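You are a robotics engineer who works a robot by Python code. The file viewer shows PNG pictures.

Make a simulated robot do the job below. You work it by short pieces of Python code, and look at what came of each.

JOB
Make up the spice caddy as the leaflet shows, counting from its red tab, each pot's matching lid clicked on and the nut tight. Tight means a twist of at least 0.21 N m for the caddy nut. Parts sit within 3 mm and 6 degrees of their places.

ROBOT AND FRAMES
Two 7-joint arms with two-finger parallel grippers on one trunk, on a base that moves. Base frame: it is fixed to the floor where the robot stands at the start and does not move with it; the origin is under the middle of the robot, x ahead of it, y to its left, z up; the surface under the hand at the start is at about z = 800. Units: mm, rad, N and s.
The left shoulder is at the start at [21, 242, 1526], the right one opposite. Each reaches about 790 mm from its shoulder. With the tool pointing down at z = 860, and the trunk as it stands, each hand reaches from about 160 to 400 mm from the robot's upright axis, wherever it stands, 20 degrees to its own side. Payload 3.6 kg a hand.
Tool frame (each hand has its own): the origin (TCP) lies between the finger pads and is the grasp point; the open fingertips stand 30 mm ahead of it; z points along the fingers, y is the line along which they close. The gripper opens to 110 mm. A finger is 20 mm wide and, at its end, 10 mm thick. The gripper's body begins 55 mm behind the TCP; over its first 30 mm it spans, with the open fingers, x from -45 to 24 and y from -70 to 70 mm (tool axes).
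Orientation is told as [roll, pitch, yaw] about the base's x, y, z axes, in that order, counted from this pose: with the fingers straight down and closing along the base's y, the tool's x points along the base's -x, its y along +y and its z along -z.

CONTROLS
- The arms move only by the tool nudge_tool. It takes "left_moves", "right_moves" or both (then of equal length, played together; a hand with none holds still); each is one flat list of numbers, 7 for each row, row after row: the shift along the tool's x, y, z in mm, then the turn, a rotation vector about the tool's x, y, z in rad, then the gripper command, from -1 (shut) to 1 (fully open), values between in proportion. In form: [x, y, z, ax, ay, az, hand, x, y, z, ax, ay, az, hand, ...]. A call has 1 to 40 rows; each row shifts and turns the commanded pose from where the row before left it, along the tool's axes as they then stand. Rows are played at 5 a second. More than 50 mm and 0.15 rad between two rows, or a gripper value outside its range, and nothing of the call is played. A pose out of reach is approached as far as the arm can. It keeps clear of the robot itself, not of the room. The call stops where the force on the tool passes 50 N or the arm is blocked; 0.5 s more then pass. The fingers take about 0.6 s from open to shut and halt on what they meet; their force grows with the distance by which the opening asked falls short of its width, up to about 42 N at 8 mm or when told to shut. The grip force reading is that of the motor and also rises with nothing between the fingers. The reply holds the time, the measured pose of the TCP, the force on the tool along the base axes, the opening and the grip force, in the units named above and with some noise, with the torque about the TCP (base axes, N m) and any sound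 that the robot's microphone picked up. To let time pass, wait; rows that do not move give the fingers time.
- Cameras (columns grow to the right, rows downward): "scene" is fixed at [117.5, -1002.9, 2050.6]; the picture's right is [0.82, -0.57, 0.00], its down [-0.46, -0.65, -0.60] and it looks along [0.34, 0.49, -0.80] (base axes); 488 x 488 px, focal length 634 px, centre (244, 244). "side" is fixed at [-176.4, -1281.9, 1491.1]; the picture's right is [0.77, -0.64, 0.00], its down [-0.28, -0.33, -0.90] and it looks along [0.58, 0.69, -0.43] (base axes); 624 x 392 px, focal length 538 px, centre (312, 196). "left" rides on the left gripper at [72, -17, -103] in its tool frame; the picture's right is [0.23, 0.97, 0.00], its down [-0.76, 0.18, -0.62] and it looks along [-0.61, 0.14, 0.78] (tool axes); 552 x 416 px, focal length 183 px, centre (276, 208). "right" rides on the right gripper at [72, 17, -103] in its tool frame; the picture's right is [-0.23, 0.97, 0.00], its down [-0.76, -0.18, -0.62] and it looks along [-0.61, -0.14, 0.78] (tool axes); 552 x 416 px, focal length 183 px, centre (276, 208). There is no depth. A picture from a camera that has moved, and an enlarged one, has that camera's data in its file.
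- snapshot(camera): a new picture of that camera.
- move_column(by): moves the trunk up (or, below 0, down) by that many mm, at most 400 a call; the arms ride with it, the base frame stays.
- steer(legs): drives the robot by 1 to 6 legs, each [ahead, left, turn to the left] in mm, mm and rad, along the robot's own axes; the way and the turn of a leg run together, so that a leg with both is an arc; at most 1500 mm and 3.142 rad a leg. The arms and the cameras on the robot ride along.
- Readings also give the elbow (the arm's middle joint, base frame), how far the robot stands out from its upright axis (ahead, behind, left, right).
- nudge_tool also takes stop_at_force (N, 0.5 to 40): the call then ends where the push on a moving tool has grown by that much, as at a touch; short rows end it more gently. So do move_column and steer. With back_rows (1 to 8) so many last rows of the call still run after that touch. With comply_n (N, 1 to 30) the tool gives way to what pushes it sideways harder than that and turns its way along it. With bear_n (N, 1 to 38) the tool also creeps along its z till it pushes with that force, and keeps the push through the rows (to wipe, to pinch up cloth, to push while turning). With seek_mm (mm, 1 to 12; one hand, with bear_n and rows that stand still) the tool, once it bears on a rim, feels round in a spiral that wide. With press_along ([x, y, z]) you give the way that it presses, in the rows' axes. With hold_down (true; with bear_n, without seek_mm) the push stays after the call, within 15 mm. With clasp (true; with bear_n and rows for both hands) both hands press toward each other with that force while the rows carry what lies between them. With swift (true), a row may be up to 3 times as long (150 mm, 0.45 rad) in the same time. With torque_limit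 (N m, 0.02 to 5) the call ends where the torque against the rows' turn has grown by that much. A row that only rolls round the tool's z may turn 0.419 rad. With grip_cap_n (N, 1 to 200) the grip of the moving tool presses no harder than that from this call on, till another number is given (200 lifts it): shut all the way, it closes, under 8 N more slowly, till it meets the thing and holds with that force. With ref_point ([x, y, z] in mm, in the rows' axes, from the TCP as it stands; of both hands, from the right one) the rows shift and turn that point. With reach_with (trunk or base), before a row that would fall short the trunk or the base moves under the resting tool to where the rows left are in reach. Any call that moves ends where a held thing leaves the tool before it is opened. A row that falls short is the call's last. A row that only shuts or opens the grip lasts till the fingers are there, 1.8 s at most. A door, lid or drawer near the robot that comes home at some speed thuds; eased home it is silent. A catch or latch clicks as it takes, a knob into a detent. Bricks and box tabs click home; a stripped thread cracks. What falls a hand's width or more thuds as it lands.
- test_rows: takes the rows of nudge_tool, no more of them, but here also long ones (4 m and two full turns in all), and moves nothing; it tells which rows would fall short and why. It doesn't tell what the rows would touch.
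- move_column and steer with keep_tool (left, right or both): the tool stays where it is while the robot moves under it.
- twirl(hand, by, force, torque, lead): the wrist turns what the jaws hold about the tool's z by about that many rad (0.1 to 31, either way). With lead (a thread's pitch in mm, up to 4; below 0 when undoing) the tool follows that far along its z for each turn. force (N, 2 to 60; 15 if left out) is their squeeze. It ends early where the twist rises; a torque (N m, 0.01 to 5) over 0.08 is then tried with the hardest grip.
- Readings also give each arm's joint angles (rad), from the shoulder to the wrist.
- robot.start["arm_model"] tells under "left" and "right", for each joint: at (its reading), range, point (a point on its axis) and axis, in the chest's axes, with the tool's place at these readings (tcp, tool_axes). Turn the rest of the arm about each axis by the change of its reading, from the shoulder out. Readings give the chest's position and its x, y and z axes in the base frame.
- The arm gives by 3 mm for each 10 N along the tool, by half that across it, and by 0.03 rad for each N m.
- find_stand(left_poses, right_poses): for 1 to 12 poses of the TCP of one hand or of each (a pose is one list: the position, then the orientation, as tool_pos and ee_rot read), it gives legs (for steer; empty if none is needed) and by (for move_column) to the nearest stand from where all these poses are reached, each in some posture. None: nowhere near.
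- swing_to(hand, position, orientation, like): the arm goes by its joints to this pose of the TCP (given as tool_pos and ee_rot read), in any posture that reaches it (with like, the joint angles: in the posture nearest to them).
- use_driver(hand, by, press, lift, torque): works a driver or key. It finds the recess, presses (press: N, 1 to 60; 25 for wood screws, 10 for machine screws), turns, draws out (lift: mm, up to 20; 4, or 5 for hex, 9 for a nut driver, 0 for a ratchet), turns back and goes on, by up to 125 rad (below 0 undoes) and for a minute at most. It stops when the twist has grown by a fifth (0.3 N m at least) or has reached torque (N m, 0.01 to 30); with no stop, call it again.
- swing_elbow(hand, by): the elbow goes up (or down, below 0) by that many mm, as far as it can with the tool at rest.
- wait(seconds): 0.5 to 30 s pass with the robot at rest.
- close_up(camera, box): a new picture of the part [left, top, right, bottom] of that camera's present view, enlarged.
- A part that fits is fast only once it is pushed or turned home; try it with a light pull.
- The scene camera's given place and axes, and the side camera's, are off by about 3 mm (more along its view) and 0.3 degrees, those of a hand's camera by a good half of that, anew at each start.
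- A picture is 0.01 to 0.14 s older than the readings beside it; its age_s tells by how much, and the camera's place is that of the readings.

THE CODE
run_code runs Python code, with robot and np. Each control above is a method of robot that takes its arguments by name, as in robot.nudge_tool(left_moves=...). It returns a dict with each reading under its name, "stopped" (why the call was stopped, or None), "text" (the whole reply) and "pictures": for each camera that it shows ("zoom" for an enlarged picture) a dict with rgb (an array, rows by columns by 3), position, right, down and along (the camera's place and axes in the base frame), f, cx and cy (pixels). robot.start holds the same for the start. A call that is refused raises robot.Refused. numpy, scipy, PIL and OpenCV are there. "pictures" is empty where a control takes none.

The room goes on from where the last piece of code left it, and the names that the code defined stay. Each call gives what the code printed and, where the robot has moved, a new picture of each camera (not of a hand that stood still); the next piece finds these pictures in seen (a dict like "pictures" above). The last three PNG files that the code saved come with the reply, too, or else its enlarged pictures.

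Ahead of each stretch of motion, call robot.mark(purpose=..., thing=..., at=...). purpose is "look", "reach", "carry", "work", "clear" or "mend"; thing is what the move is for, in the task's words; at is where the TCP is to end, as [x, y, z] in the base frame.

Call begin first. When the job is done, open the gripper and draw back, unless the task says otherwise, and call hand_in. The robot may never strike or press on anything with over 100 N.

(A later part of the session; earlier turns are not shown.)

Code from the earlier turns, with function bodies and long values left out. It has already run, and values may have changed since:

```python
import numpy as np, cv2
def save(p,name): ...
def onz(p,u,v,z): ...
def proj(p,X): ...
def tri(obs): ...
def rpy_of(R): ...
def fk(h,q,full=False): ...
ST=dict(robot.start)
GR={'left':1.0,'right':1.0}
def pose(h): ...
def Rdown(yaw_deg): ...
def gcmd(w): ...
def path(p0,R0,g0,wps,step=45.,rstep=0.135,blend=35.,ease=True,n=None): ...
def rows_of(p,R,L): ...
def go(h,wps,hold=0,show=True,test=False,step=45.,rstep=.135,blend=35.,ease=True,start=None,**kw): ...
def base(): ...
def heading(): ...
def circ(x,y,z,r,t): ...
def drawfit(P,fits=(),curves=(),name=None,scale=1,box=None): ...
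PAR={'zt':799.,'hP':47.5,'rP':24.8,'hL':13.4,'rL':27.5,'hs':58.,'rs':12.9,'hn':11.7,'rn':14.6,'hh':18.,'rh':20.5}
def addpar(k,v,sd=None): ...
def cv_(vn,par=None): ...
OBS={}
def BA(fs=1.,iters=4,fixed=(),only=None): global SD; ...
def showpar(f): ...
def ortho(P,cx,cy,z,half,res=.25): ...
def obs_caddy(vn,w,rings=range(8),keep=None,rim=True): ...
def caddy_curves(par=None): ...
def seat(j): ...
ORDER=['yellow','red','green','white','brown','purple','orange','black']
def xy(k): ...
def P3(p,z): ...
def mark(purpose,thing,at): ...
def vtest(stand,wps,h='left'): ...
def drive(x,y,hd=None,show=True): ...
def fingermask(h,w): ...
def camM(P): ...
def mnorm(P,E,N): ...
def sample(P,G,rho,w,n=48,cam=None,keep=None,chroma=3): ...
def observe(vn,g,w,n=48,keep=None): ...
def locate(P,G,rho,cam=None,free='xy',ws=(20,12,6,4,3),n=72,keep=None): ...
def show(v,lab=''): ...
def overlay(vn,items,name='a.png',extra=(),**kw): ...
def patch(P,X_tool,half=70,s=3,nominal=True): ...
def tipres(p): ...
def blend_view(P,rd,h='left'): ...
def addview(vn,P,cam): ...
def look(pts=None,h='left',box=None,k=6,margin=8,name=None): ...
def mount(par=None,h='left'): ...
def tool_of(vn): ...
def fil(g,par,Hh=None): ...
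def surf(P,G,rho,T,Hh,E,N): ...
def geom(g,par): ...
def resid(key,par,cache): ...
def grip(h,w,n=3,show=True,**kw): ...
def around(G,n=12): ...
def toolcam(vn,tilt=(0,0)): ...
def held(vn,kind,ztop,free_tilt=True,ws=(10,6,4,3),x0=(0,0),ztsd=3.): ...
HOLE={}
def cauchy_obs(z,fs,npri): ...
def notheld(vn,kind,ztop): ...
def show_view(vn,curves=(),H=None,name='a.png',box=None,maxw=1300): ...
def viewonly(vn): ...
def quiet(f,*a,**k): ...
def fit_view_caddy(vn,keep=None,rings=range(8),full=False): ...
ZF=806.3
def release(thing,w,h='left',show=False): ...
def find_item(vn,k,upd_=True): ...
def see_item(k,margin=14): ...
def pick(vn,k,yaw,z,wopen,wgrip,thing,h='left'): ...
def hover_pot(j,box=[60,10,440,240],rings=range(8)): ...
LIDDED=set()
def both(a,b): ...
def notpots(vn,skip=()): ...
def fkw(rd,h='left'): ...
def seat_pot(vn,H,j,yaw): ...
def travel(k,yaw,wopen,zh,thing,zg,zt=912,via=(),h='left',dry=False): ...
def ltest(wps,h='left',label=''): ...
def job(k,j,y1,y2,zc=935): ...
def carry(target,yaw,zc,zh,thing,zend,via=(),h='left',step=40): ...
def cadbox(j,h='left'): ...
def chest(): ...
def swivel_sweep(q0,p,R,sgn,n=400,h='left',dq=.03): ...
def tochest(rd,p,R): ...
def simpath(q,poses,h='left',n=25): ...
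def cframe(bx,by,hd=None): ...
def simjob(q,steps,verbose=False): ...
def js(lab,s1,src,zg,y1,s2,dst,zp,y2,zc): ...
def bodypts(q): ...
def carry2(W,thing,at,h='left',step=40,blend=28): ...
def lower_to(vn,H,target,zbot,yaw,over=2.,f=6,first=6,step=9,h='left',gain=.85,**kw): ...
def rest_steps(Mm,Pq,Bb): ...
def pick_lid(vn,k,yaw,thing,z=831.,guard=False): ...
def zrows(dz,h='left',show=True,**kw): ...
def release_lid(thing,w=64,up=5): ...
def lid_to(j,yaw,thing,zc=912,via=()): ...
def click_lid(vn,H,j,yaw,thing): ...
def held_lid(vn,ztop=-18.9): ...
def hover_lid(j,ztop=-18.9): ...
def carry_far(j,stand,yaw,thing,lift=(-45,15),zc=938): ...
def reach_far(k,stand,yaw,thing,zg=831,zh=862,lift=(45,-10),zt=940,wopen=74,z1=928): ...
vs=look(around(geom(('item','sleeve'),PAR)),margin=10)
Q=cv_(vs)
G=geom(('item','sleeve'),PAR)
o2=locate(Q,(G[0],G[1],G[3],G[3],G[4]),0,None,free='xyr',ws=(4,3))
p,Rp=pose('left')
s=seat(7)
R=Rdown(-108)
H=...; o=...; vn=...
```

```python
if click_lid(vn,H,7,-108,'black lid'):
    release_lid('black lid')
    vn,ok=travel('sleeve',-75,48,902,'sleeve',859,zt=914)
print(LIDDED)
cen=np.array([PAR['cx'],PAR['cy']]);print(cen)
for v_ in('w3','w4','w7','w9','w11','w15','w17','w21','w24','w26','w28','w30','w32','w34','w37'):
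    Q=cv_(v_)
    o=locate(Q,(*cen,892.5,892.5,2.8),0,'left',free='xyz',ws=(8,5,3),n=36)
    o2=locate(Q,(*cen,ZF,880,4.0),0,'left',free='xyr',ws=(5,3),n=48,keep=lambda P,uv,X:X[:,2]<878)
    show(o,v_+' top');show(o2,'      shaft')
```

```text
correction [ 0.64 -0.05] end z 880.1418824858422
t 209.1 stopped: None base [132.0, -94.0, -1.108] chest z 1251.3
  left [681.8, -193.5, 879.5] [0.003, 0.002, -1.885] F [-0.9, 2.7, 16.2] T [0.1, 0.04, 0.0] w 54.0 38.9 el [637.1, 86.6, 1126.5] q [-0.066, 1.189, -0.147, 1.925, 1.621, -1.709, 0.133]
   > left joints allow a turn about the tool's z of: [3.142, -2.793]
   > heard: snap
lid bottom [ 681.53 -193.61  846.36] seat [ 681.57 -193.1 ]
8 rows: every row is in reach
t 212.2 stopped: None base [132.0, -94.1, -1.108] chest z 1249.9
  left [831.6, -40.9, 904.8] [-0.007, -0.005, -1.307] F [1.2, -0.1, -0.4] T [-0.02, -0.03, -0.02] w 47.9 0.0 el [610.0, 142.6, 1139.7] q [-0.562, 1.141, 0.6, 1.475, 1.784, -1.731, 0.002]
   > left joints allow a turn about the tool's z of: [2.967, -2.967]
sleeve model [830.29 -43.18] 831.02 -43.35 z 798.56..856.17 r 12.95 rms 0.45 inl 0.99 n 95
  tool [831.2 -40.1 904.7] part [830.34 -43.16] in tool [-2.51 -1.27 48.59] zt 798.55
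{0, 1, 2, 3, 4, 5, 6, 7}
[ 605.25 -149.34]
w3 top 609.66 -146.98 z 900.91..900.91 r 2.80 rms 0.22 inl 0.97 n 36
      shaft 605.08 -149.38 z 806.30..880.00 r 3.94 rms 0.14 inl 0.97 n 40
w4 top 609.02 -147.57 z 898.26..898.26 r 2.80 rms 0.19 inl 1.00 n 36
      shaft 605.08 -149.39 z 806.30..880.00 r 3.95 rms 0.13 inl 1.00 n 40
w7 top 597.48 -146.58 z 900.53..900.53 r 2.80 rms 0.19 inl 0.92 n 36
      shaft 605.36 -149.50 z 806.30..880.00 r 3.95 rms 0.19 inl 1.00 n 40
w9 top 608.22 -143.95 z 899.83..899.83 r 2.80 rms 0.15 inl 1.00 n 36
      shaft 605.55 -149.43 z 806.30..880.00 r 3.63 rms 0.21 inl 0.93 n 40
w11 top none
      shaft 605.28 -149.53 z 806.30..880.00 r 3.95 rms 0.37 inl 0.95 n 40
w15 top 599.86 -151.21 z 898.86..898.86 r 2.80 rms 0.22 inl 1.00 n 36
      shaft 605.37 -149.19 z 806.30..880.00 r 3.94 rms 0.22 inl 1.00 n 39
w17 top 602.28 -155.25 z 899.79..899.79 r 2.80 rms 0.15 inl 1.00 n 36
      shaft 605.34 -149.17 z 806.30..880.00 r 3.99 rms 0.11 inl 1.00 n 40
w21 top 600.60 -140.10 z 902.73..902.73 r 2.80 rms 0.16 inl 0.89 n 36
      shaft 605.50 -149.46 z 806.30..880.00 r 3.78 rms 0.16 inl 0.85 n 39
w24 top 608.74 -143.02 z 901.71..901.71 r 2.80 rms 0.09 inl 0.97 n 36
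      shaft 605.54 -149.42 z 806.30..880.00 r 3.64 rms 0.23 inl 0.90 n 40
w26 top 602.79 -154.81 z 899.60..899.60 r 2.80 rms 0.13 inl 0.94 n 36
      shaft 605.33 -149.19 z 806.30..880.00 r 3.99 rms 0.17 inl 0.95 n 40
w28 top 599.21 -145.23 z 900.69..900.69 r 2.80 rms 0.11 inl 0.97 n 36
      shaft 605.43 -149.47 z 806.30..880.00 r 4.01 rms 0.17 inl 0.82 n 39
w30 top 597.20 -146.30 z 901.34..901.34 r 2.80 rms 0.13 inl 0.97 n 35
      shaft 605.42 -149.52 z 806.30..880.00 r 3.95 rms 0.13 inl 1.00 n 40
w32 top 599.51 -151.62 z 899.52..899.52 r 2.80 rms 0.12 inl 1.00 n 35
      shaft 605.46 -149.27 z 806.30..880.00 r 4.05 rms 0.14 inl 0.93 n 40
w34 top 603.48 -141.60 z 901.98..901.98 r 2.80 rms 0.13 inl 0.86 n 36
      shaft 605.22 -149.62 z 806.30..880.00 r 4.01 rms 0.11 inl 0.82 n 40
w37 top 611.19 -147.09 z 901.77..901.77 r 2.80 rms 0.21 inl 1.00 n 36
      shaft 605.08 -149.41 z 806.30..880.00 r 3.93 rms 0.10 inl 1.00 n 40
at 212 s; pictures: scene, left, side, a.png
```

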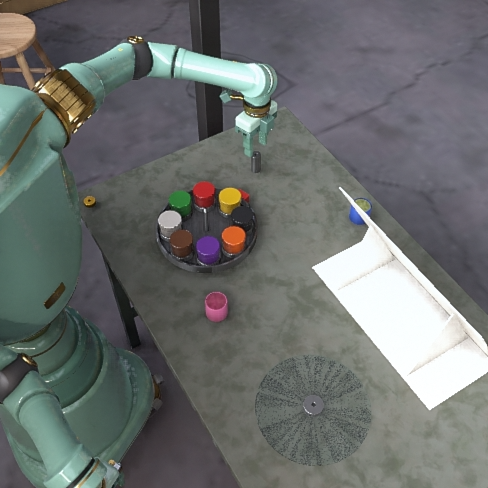

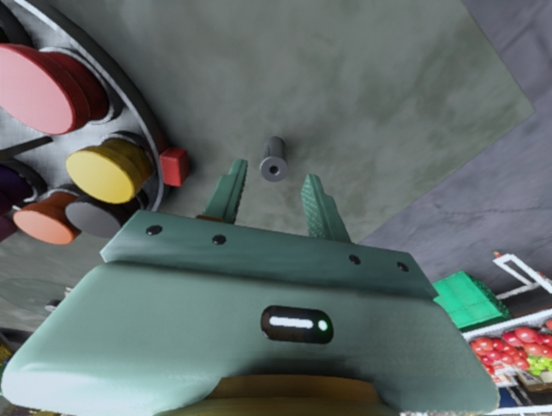

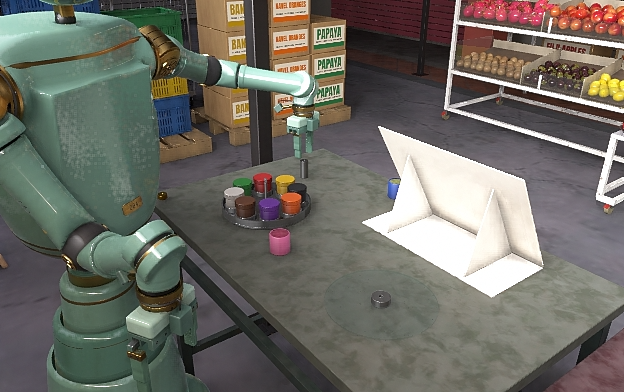

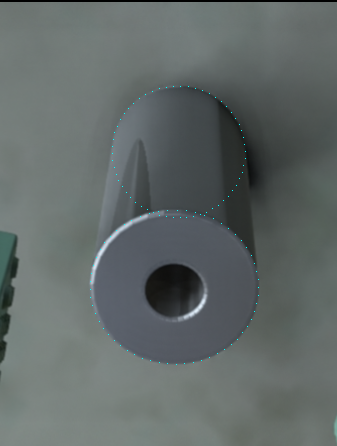

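```python
ob=[]
for v_ in('w3','w4','w7','w9','w15','w17','w21','w24','w26','w28','w30','w32','w34','w37'):
    Q=cv_(v_);o=locate(Q,(*cen,892.5,892.5,3.0),0,'left',free='xyz',ws=(8,5,3),n=36)
    ob.append((Q,*proj(Q,[o['x'],o['y'],o['a']])))
RT,e=tri(ob);print('rod top',RT,e)
c=xy('sleeve');R=Rdown(-75);p0,R0_=tool_of(vn);mark('reach','sleeve',P3(c,860));c=c-.15*(c-p0[:2])
go('left',[(P3(c,888),R,gcmd(44)),(P3(c,860),R,gcmd(42))],start=(p0,R0_),step=20,blend=6,show=False)
r=grip('left',18);assert 22<ST['left_grip_width']<28
p,Rp=pose('left');R=Rdown(-75)
if carry2([(P3(p,905),Rp,None),(P3(p+[-110,-52,0],978),R,None),(P3(RT,978),R,None),(P3(RT,963),R,None)],'sleeve',P3(RT,868),step=36,blend=28):
    vn=look(box=[130,20,420,228]);HOLE['s']=4.53;H=held(vn,'s',-4,ws=(10,6,4,3))
    show_view(vn,caddy_curves()+[circ(*RT[:2],z,4,np.linspace(0,6.28,16)) for z in(ZF,RT[2])],H,maxw=1300)
```

```text
rod top [ 605.26 -149.35  893.77] [0.1, 0.1, 0.1, 0.1, 0.1, 0.0, 0.0, 0.0, 0.1, 0.1, 0.1, 0.1, 0.1, 0.0]
t 214.7 stopped: None base [132.0, -94.1, -1.108] chest z 1249.9
  left [830.0, -44.7, 859.6] [0.005, 0.008, -1.307] F [-0.2, 0.6, 1.8] T [-0.04, 0.04, -0.05] w 24.9 37.7 el [610.7, 128.6, 1126.7] q [-0.429, 1.124, 0.389, 1.393, 1.684, -1.599, -0.059]
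   > left joints allow a turn about the tool's z of: [2.793, -3.142]
11 rows: every row is in reach
t 217.4 stopped: None base [132.0, -94.1, -1.108] chest z 1250.0
  left [605.1, -147.4, 962.2] [0.002, -0.005, -1.31] F [0.1, 0.2, 0.1] T [0.01, -0.01, 0.01] w 24.9 37.4 el [621.1, 142.7, 1175.3] q [-0.784, 1.255, 0.602, 2.396, 1.785, -1.831, 0.993]
   > left joints allow a turn about the tool's z of: [4.363, -1.92]
held s top [ 0.67 -0.09  2.44] bottom [ 0.66 -0.15 60.03] tilt deg [-0.07 -0.01] rms 0.23 inl 0.95 n 115
at 217 s; pictures: scene, left, side, a.png
```

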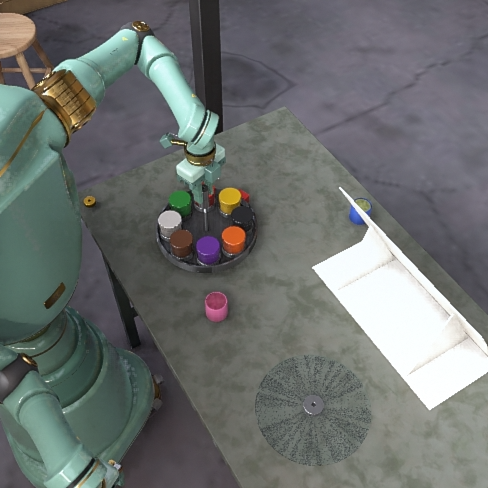

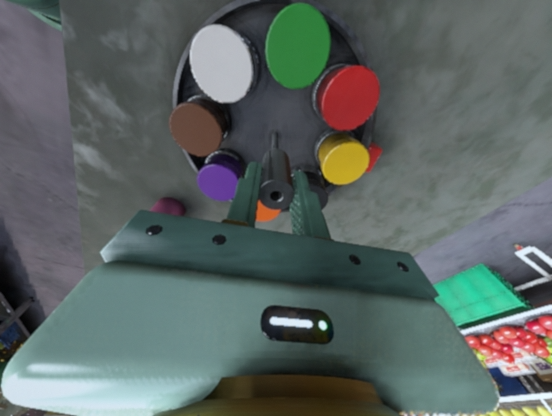

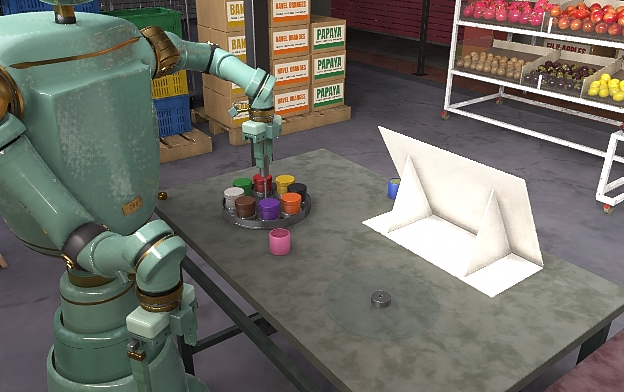

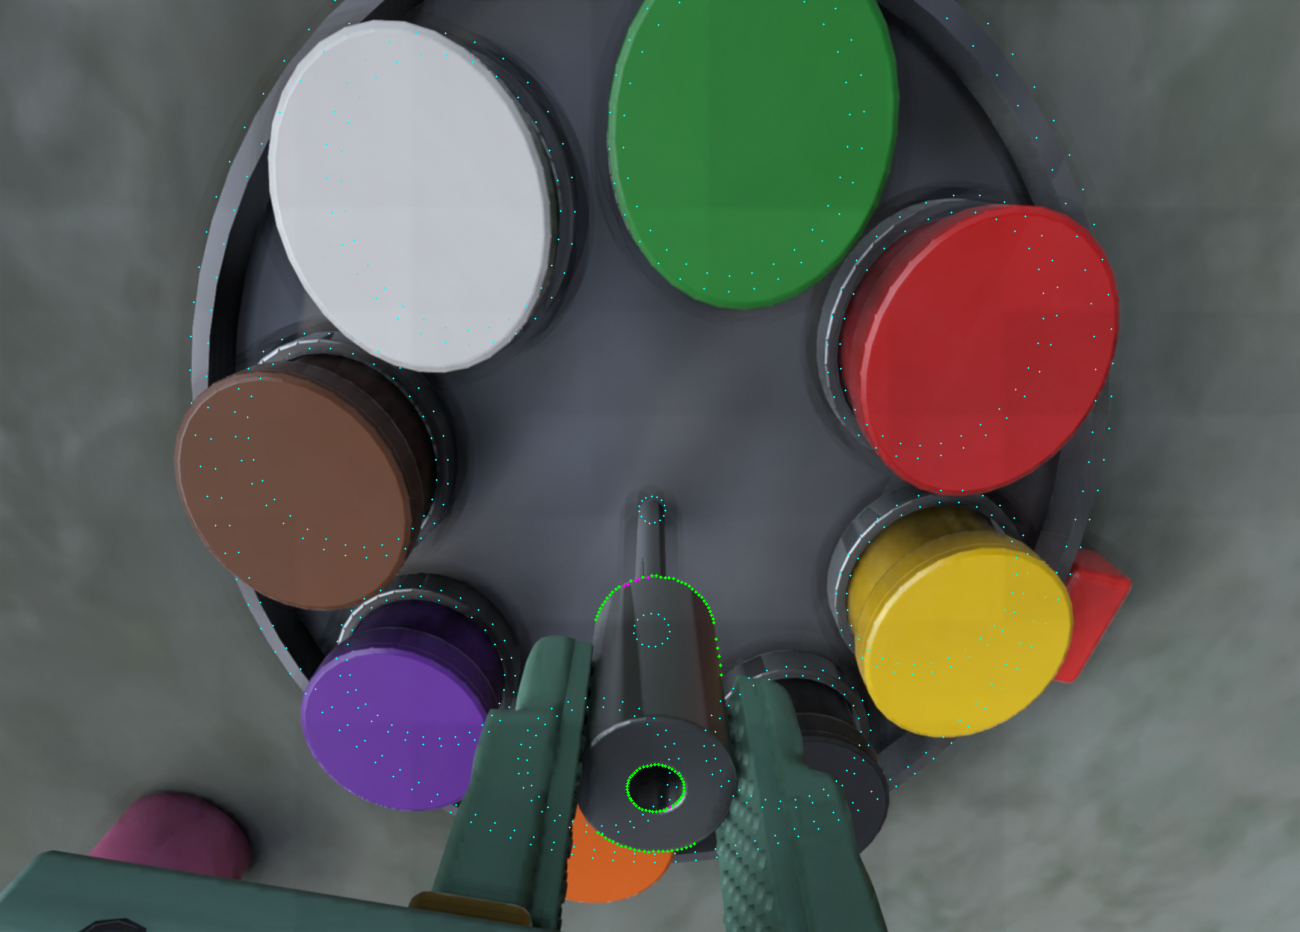

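```python
addpar('zl',62.3,1.);addpar('rrod',3.97,.1)
for j in range(8): addpar('q%dx'%j,0.,.7);addpar('q%dy'%j,0.,.7)
_geom1=geom
def geom(g,par):
    if g[0]=='rod': return par['cx'],par['cy'],par['zt']+7.8,par['zt']+80,par['rrod']
    if g[0]=='lid':
        a=par['ca']+g[1]*np.pi/4;z=par['zt']+par['zl']
        return par['cx']+par['cR']*np.cos(a)+par['q%dx'%g[1]],par['cy']+par['cR']*np.sin(a)+par['q%dy'%g[1]],z-par['hL'],z,par['rL']
    return _geom1(g,par)
_fil1=fil
def fil(g,par,Hh=None): return par['fL'] if g[0]=='lid' else _fil1(g,par,Hh)
def fit_view_full(vn,nh,rod=True,full=True,rings=True):
    kp=both(nh,notpots(vn))
    for w,fs_ in((12,8),(7,4),(5,2),(3,1.2)):
        if rings: obs_caddy(vn,w,keep=kp)
        for j in range(8): observe(vn,('lid',j),w,n=64,keep=both(nh,lambda P,uv,X:X[:,2]>857))
        if rod: observe(vn,('rod',),min(w,6),n=48,keep=both(nh,lambda P,uv,X:X[:,2]<876))
        quiet(BA,fs_,2,only=lambda k:k.startswith('v_%s_'%vn) or (w<6 and (k[0]=='q' or k=='zl')))
    if full: quiet(BA,1,2)
    for t_ in('ring','rim','lid','rod'):
        L=[resid(k,PAR,{}) for k in OBS if k[0]==vn and k[1][0]==t_]
        if L: rr=np.concatenate(L);print(t_,len(rr),'%.2f'%np.median(np.abs(rr)),end='; ')
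    print('view corr',np.array([PAR['v_%s_%d'%(vn,i)]*(1 if i<3 else 1000) for i in range(6)]))
fit_view_full(vn,notheld(vn,'s',-2.4))
cen=np.array([PAR['cx'],PAR['cy']]);p0,R0_=tool_of(vn);print(p0,rpy_of(R0_)*1000,'sleeve bottom',p0+R0_@H['bot'],'rod',cen,'zl',PAR['zl']+PAR['zt'])
print([(round(PAR['q%dx'%j],2),round(PAR['q%dy'%j],2)) for j in range(8)])
mark('carry','sleeve',P3(cen,866))
r=lower_to(vn,H,cen,878,-75,over=0,f=4,first=4,step=5,gain=.9,hold=2)
```

```text
ring 9 0.35; rim 48 0.28; lid 253 0.20; rod 34 0.16; view corr [ 0.32 -0.39 -0.96  0.46 -0.19 -0.05]
[ 604.74 -146.33  962.06] [    0.78    -5.47 -1311.09] sleeve bottom [ 604.55 -146.04  902.03] rod [ 605.24 -149.36] zl 861.1745023229544
[(np.float64(0.02), np.float64(-0.43)), (np.float64(-0.75), np.float64(0.62)), (np.float64(0.37), np.float64(0.11)), (np.float64(-0.2), np.float64(-0.34)), (np.float64(0.13), np.float64(-0.03)), (np.float64(0.24), np.float64(0.79)), (np.float64(-0.42), np.float64(0.05)), (np.float64(0.0), np.float64(0.0))]
correction [ 0.77 -3.32] end z 938.0306010347605
t 219.3 stopped: None base [132.0, -94.1, -1.108] chest z 1250.0
  left [606.3, -150.6, 938.1] [-0.004, 0.004, -1.312] F [-1.0, 1.0, -0.8] T [0.03, 0.08, 0.02] w 24.9 37.4 el [630.2, 134.6, 1184.4] q [-0.745, 1.302, 0.468, 2.346, 1.695, -1.712, 0.955]
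   > left joints allow a turn about the tool's z of: [4.014, -1.92]
at 219 s; pictures: scene, left, side
```

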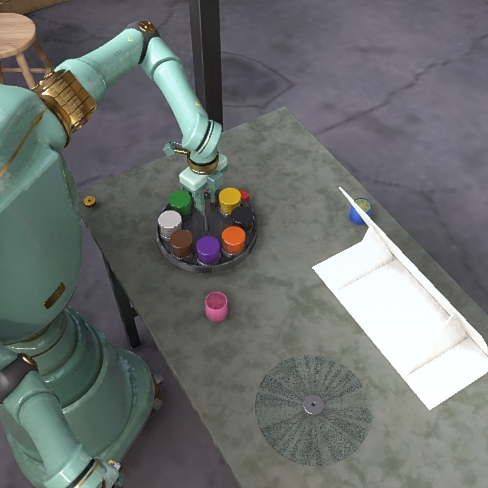

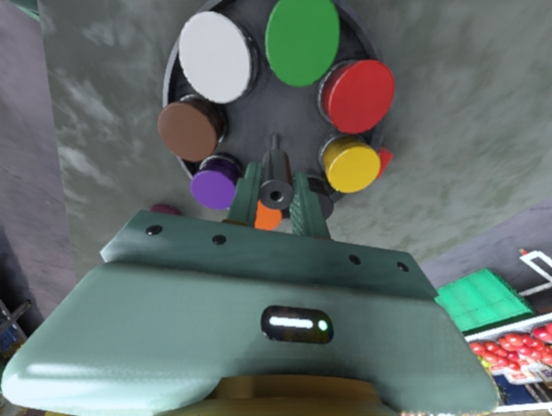

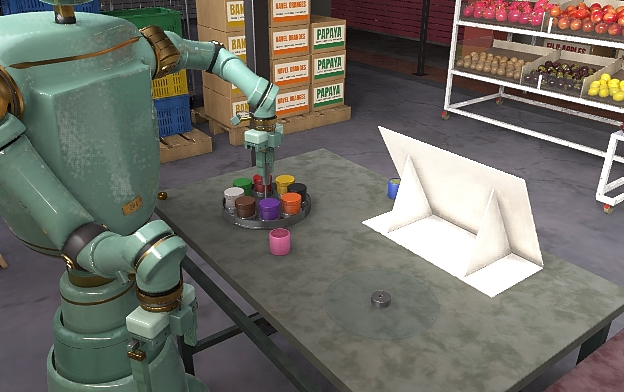

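```python
vn=look(box=[160,0,400,228]);H=held(vn,'s',-2.4,x0=(-.67,0),ws=(6,4,3));fit_view_full(vn,notheld(vn,'s',-2.4),full=False)
p0,R0_=tool_of(vn);print(p0,rpy_of(R0_)*1000,'sleeve bottom',p0+R0_@H['bot'],'top',p0+R0_@H['top'],'rod',cen)
r=lower_to(vn,H,cen,ZF,-75,over=2,f=6,first=12,step=12,gain=1.)
p,R=pose('left');print('sleeve bottom',p+R@H['bot'])
```

```text
held s top [ 0.69 -0.09  2.42] bottom [ 0.63 -0.15 59.98] tilt deg [-0.05 -0.06] rms 0.27 inl 0.94 n 115
ring 28 0.34; rim 51 0.25; lid 238 0.24; rod 29 0.19; view corr [-0.24  0.66  0.28  0.06  0.23 -1.25]
[ 606.28 -150.61  938.52] [   -5.23     2.89 -1310.87] sleeve bottom [ 605.62 -149.95  878.55] top [ 605.99 -149.96  936.11] rod [ 605.24 -149.36]
correction [-0.73  0.68] end z 866.2814115408518
t 222.8 stopped: None base [132.0, -94.1, -1.108] chest z 1250.1
  left [605.2, -151.4, 866.6] [0.002, -0.004, -1.312] F [1.0, -0.3, 5.1] T [0.06, 0.01, 0.0] w 24.9 37.3 el [636.3, 115.8, 1163.2] q [-0.478, 1.318, -0.026, 2.211, 1.426, -1.466, 0.888]
   > left joints allow a turn about the tool's z of: [3.84, -2.094]
sleeve bottom [ 605.07 -151.03  806.62]
at 223 s; pictures: scene, left, side, 727_zoom.png, 728_zoom.png, 729_zoom.png
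```

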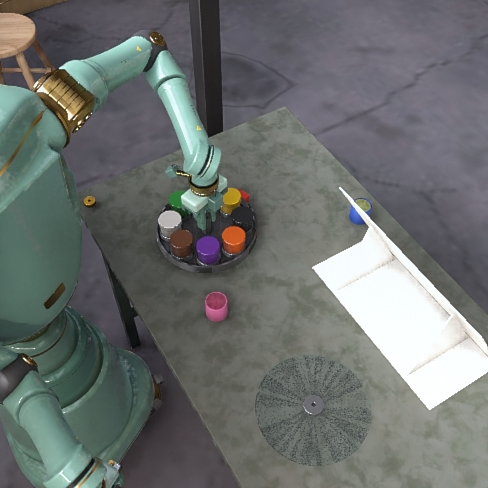

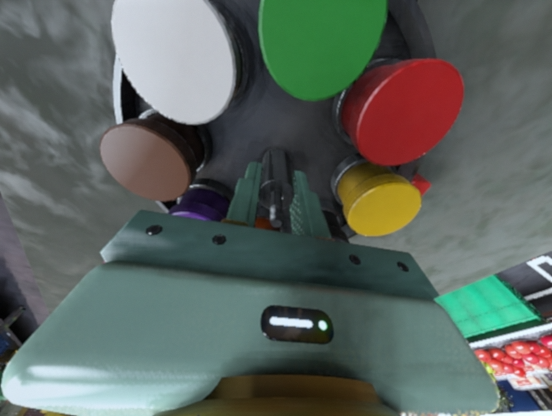

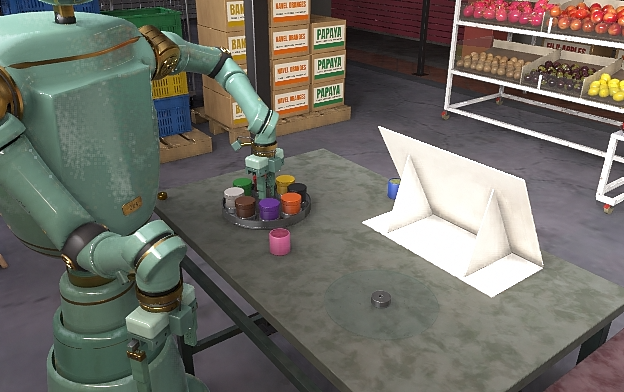

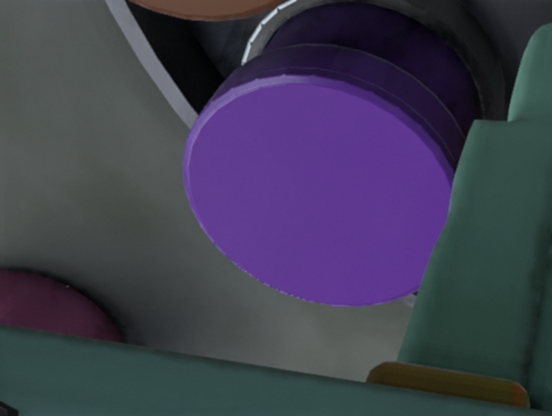

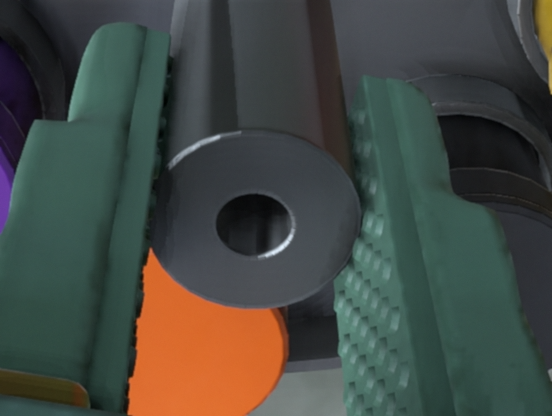

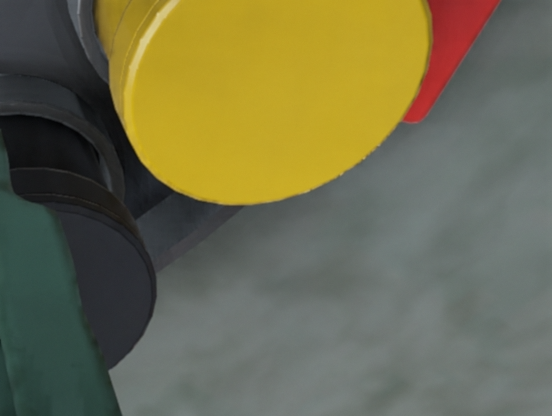

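```python
def vmap(stand,p,R):
    c1,A1=cframe(*stand);c0,A0=cframe(*base()[:2],heading());return c0+A0@A1.T@(np.array(p,float)-c1),A0@A1.T@R
def vtest2(stand,h,wps,pre=(),label=''):
    p,R=pose(h);L=[(a,b,GR[h]) for a,b in pre]+[vmap(stand,a,Rdown(y))+(GR[h],) for a,y in wps]
    print(label,robot.test_rows(**{h+'_moves':rows_of(p,R,L)})['text'])
    q=np.array(ST[h+'_joint angles']);c0,A0=chest();c1,A1=cframe(*stand)
    for a,b,_ in L:
        q,e=simpath(q,[(A0.T@(a-c0),A0.T@b)],h=h,n=12);print('   ',q,'elbow',(c1+A1@fk(h,q,True)[2][3]).round(),'' if e<3e-3 else 'FAIL')
SA=(115,-150,0.)
hub=xy('hub');nut=xy('nut');print(hub,nut,PAR['hh'],PAR['rh'],PAR['hn'],PAR['rn'])
vtest2(SA,'right',[(P3([540,-620],930),0),(P3(hub,868),0),(P3(hub,835),0),(P3(hub,945),0),(P3(cen,945),0),(P3(cen,900),0),(P3(cen,945),0),(P3([480,-420],960),0)],label='right')
p,R=pose('left')
vtest2(SA,'left',[(P3(nut,900),-10),(P3(nut,831),-10),(P3(nut,935),-10),(P3(cen,935),0),(P3(cen,912),0)],pre=[(P3(p,940),R)],label='left')
pr=robot.snapshot(camera='right')['pictures']['right'];save(pr,'a.png')
print(ST['right_tool_pos'],ST['right_joint angles'])
print(tri([(dict(pr,position=[55.,-700,0]),0,0),(pr,0,0)]) if False else [onz(pr,u,v,800).round() for u,v in((0,75),(70,205),(30,235))])
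```

```text
[ 534.27 -661.82] [406.3   99.36] 15.841426257467779 21.10220709649531 16.39487188479227 14.545772727311485
right right hand would fall short: row 5, 6, 7, 8 (row 5: the arm would meet the robot's body; short by 339.0 mm and 0.0 rad; another posture of the arm reaches the last pose; with reach_with the robot looks for a place from which the rows are in reach)
    [0.73 0.   0.8  1.63 1.38 2.82 0.94] elbow [ 370. -412. 1013.] 
    [0.64 0.13 0.81 1.42 1.91 2.41 1.36] elbow [ 344. -450. 1000.] 
    [0.64 0.11 0.86 1.34 2.01 2.22 1.47] elbow [ 343. -445.  998.] 
    [0.79 0.1  0.85 1.56 1.35 2.84 0.85] elbow [ 380. -443. 1027.] 
    [ 0.73 -0.38 -0.32  1.31  1.84  2.75  2.39] elbow [ 359. -266. 1037.] 
    [ 0.68 -0.38 -0.3   1.24  2.06  2.44  2.62] elbow [ 348. -266. 1027.] 
    [ 0.76 -0.31 -0.41  1.31  1.97  2.75  2.47] elbow [ 369. -283. 1036.] 
    [ 0.46  0.74 -0.42  2.19  2.84  2.8   2.7 ] elbow [ 277. -591. 1037.] 
left every row is in reach
    [-0.76  1.31  0.48  2.35  1.68 -1.7   0.96] elbow [ 132.  398. 1187.] 
    [-1.13  2.4   0.45  2.35  1.29 -0.92  1.75] elbow [ 400.  295. 1307.] 
    [-1.13  2.55  0.24  2.26  1.02 -0.6   1.84] elbow [ 424.  263. 1313.] FAIL
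    [-0.91  2.55  0.29  2.42  1.32 -0.73  1.75] elbow [ 404.  261. 1369.] 
    [-1.13  2.55  0.95  1.98  1.9  -0.98  1.55] elbow [ 429.  249. 1327.] FAIL
    [-1.13  2.55  0.9   1.99  1.86 -0.92  1.54] elbow [ 429.  249. 1326.] FAIL
[79.5, -616.8, 894.7] [0.499, -0.229, 0.346, 1.754, 1.442, 2.88, 1.403]
[array([-174., -608.,  800.]), array([-176., -754.,  800.]), array([-262., -834.,  800.])]
at 223 s; pictures: scene, side, a.png
```

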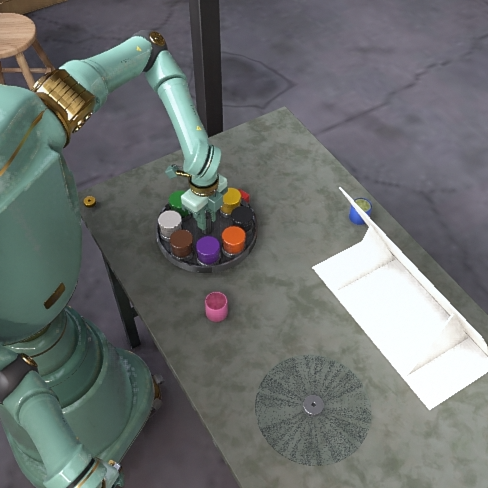

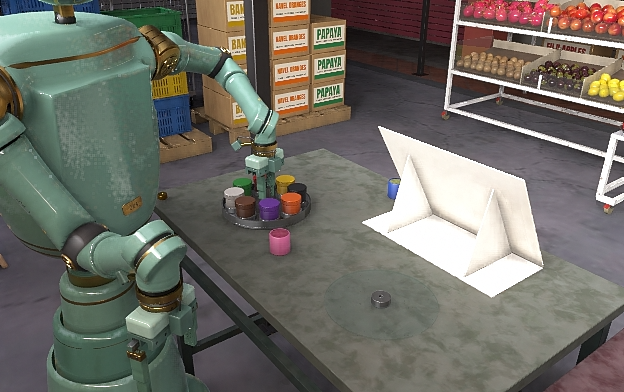

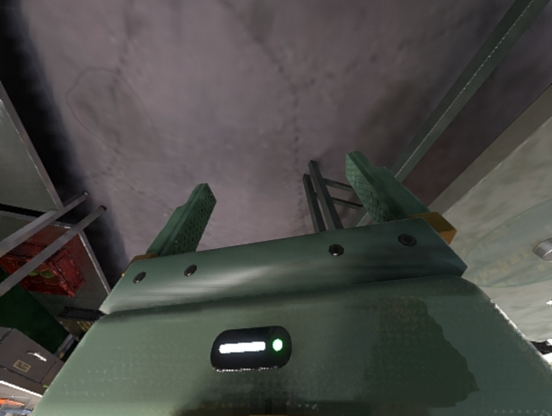

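```python
p,R=pose('left')
for SA in((94,-384,np.radians(-30)),(110,-400,np.radians(-22)),(85,-372,np.radians(-36))):
    c1,A1=cframe(*SA);sh=c1+A1@[19.5,241.8,0];print('shoulder',sh,[round(np.hypot(*(x-sh[:2]))) for x in(hub,nut,cen)])
    y=np.degrees(SA[2])-15
    vtest2(SA,'left',[(P3(hub,900),y),(P3(hub,835),y),(P3(hub,945),y),(P3(cen,945),y),(P3(cen,900),y),(P3(cen,935),y),(P3(nut,920),y),(P3(nut,831),y),(P3(nut,935),y),(P3(cen,935),y),(P3(cen,912),y)],pre=[(P3(p,940),R)],label='left')
```

```text
shoulder [ 260.97 -199.6  1250.98] [537, 332, 348]
left every row is in reach
    [-0.76  1.31  0.48  2.35  1.68 -1.7   0.96] elbow [ 383.   82. 1187.] 
    [-1.13  2.55  0.9   1.96  1.85 -0.88  1.25] elbow [ 565. -195. 1326.] FAIL
    [-1.13  2.55  0.8   2.05  1.57 -0.76  1.43] elbow [ 566. -193. 1323.] FAIL
    [-1.13  2.55  0.98  1.94  1.94 -0.98  1.25] elbow [ 565. -196. 1328.] FAIL
    [-0.91  1.53  0.64  2.04  1.81 -1.49  0.63] elbow [ 431.   63. 1233.] 
    [-1.02  1.64  0.54  1.97  1.69 -1.22  0.58] elbow [ 454.   47. 1245.] 
    [-0.93  1.55  0.61  2.02  1.78 -1.43  0.62] elbow [ 435.   61. 1236.] 
    [-1.13  0.43  1.15  2.05  1.73 -1.79 -0.27] elbow [ 121.   61. 1148.] 
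    [-0.92  0.38  0.96  1.87  1.47 -1.67 -0.43] elbow [ 131.   35. 1089.] 
    [-1.13  0.43  1.2   2.08  1.78 -1.85 -0.24] elbow [ 119.   61. 1149.] 
    [-0.79  1.54  0.48  2.02  1.78 -1.44  0.62] elbow [ 434.   61. 1234.] 
    [-0.85  1.61  0.42  1.99  1.72 -1.28  0.59] elbow [ 448.   52. 1245.] 
shoulder [ 249.68 -194.16 1250.98] [547, 333, 358]
left every row is in reach
    [-0.76  1.31  0.48  2.35  1.68 -1.7   0.96] elbow [ 331.  101. 1187.] 
    [-1.13  2.55  0.96  2.12  1.65 -0.85  1.52] elbow [ 550. -148. 1327.] FAIL
    [-1.13  2.55  0.85  2.13  1.52 -0.76  1.55] elbow [ 551. -146. 1324.] FAIL
    [-1.13  2.55  1.04  2.12  1.72 -0.95  1.54] elbow [ 550. -149. 1329.] FAIL
    [-1.04  1.78  0.7   2.    1.83 -1.33  0.73] elbow [ 440.   54. 1265.] 
    [-1.13  1.87  0.61  1.93  1.73 -1.1   0.69] elbow [ 462.   36. 1265.] 
    [-1.01  1.81  0.61  1.98  1.81 -1.25  0.71] elbow [ 446.   49. 1270.] 
    [-1.1   0.6   1.08  2.05  1.73 -1.79 -0.1 ] elbow [ 120.   72. 1149.] 
    [-0.9   0.55  0.84  1.87  1.47 -1.64 -0.25] elbow [ 130.   50. 1095.] 
    [-1.13  0.61  1.12  2.08  1.78 -1.81 -0.07] elbow [ 118.   75. 1158.] 
    [-0.95  1.84  0.53  1.98  1.81 -1.21  0.7 ] elbow [ 450.   46. 1278.] 
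    [-1.03  1.88  0.53  1.95  1.76 -1.11  0.69] elbow [ 460.   37. 1275.] 
shoulder [ 270.33 -206.07 1250.98] [527, 334, 340]
left every row is in reach
    [-0.76  1.31  0.48  2.35  1.68 -1.7   0.96] elbow [ 421.   61. 1187.] 
    [-1.13  2.55  0.86  1.89  1.9  -0.89  1.15] elbow [ 574. -233. 1325.] FAIL
    [-1.13  2.55  0.74  1.91  1.81 -0.75  1.13] elbow [ 575. -231. 1322.] FAIL
    [-1.13  2.55  0.94  1.87  1.97 -1.    1.17] elbow [ 573. -234. 1327.] FAIL
    [-0.84  1.29  0.68  2.07  1.8  -1.69  0.57] elbow [ 416.   65. 1192.] 
    [-0.8   1.35  0.47  2.    1.67 -1.46  0.5 ] elbow [ 430.   58. 1197.] 
    [-0.83  1.3   0.63  2.05  1.77 -1.64  0.55] elbow [ 418.   64. 1193.] 
    [-1.12  0.3   1.21  2.05  1.73 -1.83 -0.41] elbow [ 123.   47. 1141.] 
    [-0.91  0.25  1.06  1.86  1.47 -1.72 -0.58] elbow [ 134.   19. 1080.] 
    [-1.13  0.3   1.25  2.07  1.78 -1.88 -0.38] elbow [ 121.   48. 1145.] 
    [-0.8   1.29  0.61  2.05  1.77 -1.67  0.56] elbow [ 416.   64. 1188.] 
    [-0.77  1.31  0.5   2.02  1.7  -1.56  0.52] elbow [ 422.   61. 1189.]
at 223 s; pictures: scene, side
```

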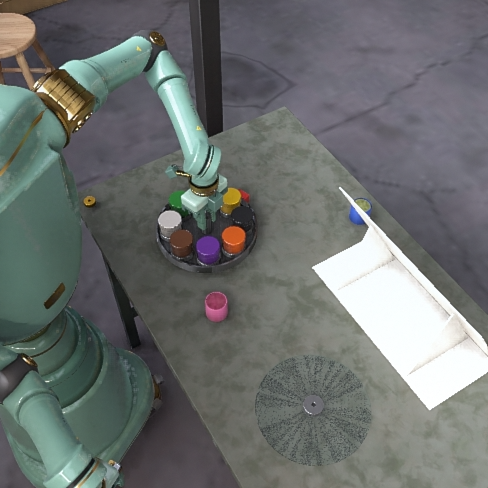

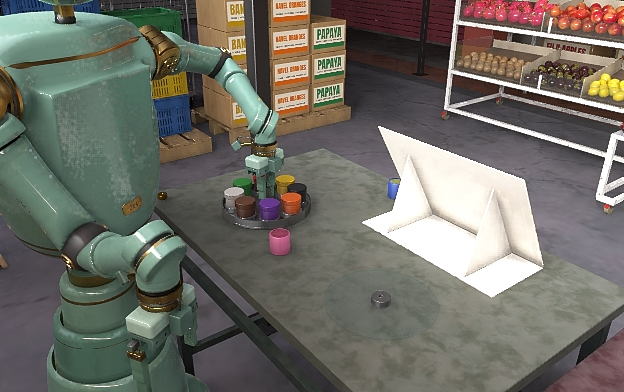

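```python
release('sleeve',42)
SA=(96,-390,np.radians(-32))
p,Rp=pose('left');mark('reach','cover',P3(hub,835))
go('left',[(P3(p,930),Rp,gcmd(44)),(P3(p+[30,-15,0],940),Rp,gcmd(60))],blend=8,show=False)
r=drive(*SA);print(ST['right_tool_pos'])
R=Rdown(-45);p,Rp=pose('left')
W=[(P3([590,-330],925),None,None),(P3(hub,900),R,gcmd(60)),(P3(hub,866),R,gcmd(60))]
r=go('left',W,test=True)
c0,A0=chest();q=np.array(ST['left_joint angles'])
for a,b,g in path(p,Rp,0,W): q,e=simpath(q,[(A0.T@(a-c0),A0.T@b)],n=3);print(q,e>3e-3)
```

```text
t 228.9 stopped: None base [94.3, -390.7, -0.564] chest z 1249.2
  left [564.0, -188.0, 938.5] [0.004, -0.001, -0.766] F [0.1, -1.5, -0.1] T [0.01, -0.02, -0.01] w 60.1 0.1 el [423.5, 57.7, 1196.5] q [-0.717, 1.388, 0.449, 2.234, 1.716, -1.628, 0.874]
[322.9, -864.1, 893.8]
13 rows: every row is in reach
[-0.68  1.59  0.32  2.22  1.69 -1.42  0.91] False
[-0.84  1.93  0.34  2.17  1.68 -1.1   0.98] False
[-0.97  2.12  0.45  2.1   1.72 -1.01  1.04] False
[-1.06  2.27  0.54  2.03  1.76 -0.96  1.1 ] False
[-1.12  2.41  0.6   1.98  1.8  -0.94  1.16] False
[-1.13  2.55  0.63  1.92  1.85 -0.9   1.19] True
[-1.13  2.55  0.69  1.93  1.87 -0.93  1.22] True
[-1.13  2.55  0.75  1.94  1.87 -0.93  1.24] True
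[-1.13  2.55  0.79  1.94  1.88 -0.93  1.25] True
[-1.13  2.55  0.83  1.94  1.88 -0.92  1.25] True
[-1.13  2.55  0.87  1.94  1.87 -0.9   1.26] True
[-1.13  2.55  0.84  1.95  1.84 -0.85  1.25] True
[-1.13  2.55  0.82  1.95  1.82 -0.82  1.25] True
at 229 s; pictures: scene, right, left, side
```

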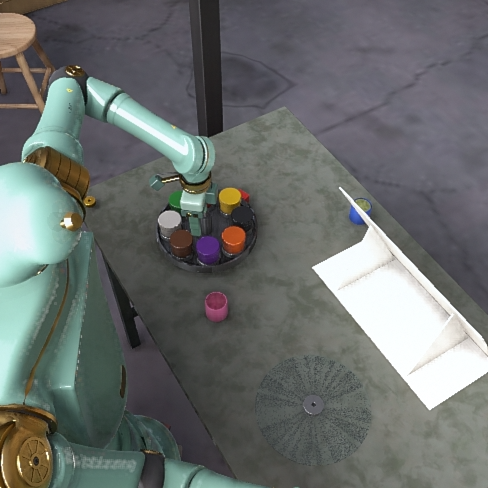

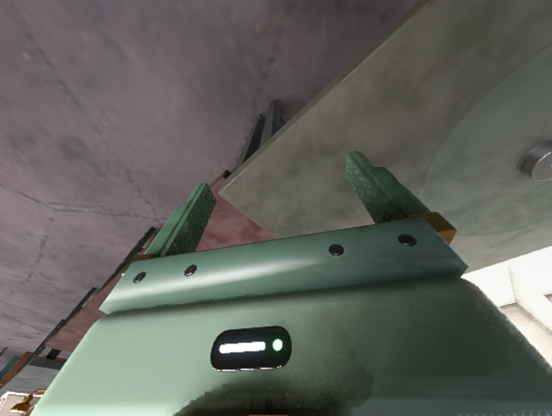

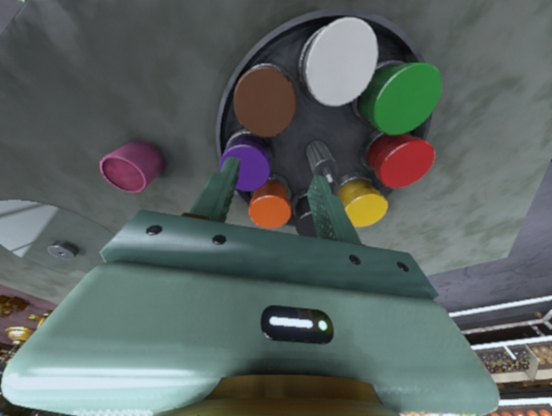

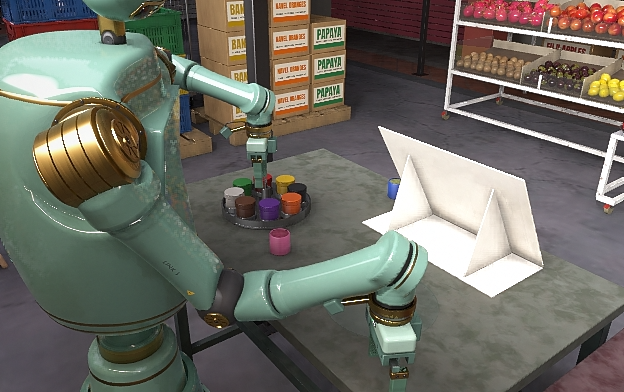

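```python
vc=look(box=[205,0,460,236]);fit_view_full(vc,lambda P,uv,X:np.ones(len(uv),bool),rod=False)
Q=cv_(vc)
for j in range(8):
    o=locate(Q,geom(('lid',j),PAR),PAR['fL'],'left',free='xyz',ws=(4,3),n=120,keep=lambda P,uv,X:X[:,2]>857);show(o,ORDER[j]+str(seat(j)))
print(PAR['cx'],PAR['cy'],np.degrees(PAR['ca']))
show_view(vc,caddy_curves(),name='b.png',maxw=1300)
W=[(P3([590,-330],922),None,None),(P3(hub,910),R,gcmd(60)),(P3(hub,888),R,gcmd(60))]
r=go('left',W,test=True);assert 'every row' in r['text']
r=go('left',W,step=40,blend=18)
vn=look(around((*hub,798,815,22)),margin=16)
Q=cv_(vn);o=locate(Q,(*hub,814.3,814.3,21.1),0,'left',ws=(14,8,4,3));show(o,'hub top')
drawfit(Q,[o],name='a.png',scale=2);
```

```text
ring 37 0.28; rim 89 0.22; lid 238 0.24; view corr [-0.2   0.07 -0.11 -0.13  1.03 -0.4 ]
yellow[ 690.16 -126.32] 687.41 -127.77 z 849.65..863.33 r 27.67 rms 0.10 inl 1.00 n 35
red[649.01 -73.02] 648.24 -72.48 z 847.09..860.77 r 27.67 rms 0.18 inl 1.00 n 70
green[582.21 -64.43] 582.46 -64.37 z 847.08..860.76 r 27.67 rms 0.45 inl 1.00 n 70
white[ 528.91 -105.58] 528.58 -105.79 z 847.26..860.94 r 27.67 rms 0.28 inl 0.99 n 70
brown[ 520.32 -172.38] 520.13 -172.45 z 847.12..860.80 r 27.67 rms 0.24 inl 1.00 n 70
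purple[ 561.48 -225.68] 561.41 -225.08 z 847.15..860.83 r 27.67 rms 0.30 inl 1.00 n 37
orange[ 628.27 -234.27] 627.62 -234.48 z 847.26..860.94 r 27.67 rms 0.15 inl 1.00 n 43
black[ 681.58 -193.11] none
605.2432110584699 -149.34874065818977 15.173311276660076
13 rows: every row is in reach
t 232.7 stopped: None base [94.3, -390.5, -0.564] chest z 1248.4
  left [534.7, -662.4, 887.0] [0.0, 0.001, -0.784] F [-0.3, 0.1, 0.4] T [-0.03, 0.0, -0.01] w 60.1 0.1 el [461.1, -381.7, 1065.1] q [0.991, -0.049, -0.941, 1.065, 1.375, -2.089, 1.312]
   > left joints allow a turn about the tool's z of: [4.189, -1.745]
hub top 535.36 -662.22 z 814.30..814.30 r 21.10 rms 0.36 inl 0.96 n 71
at 233 s; pictures: scene, left, side, b.png, a.png
```

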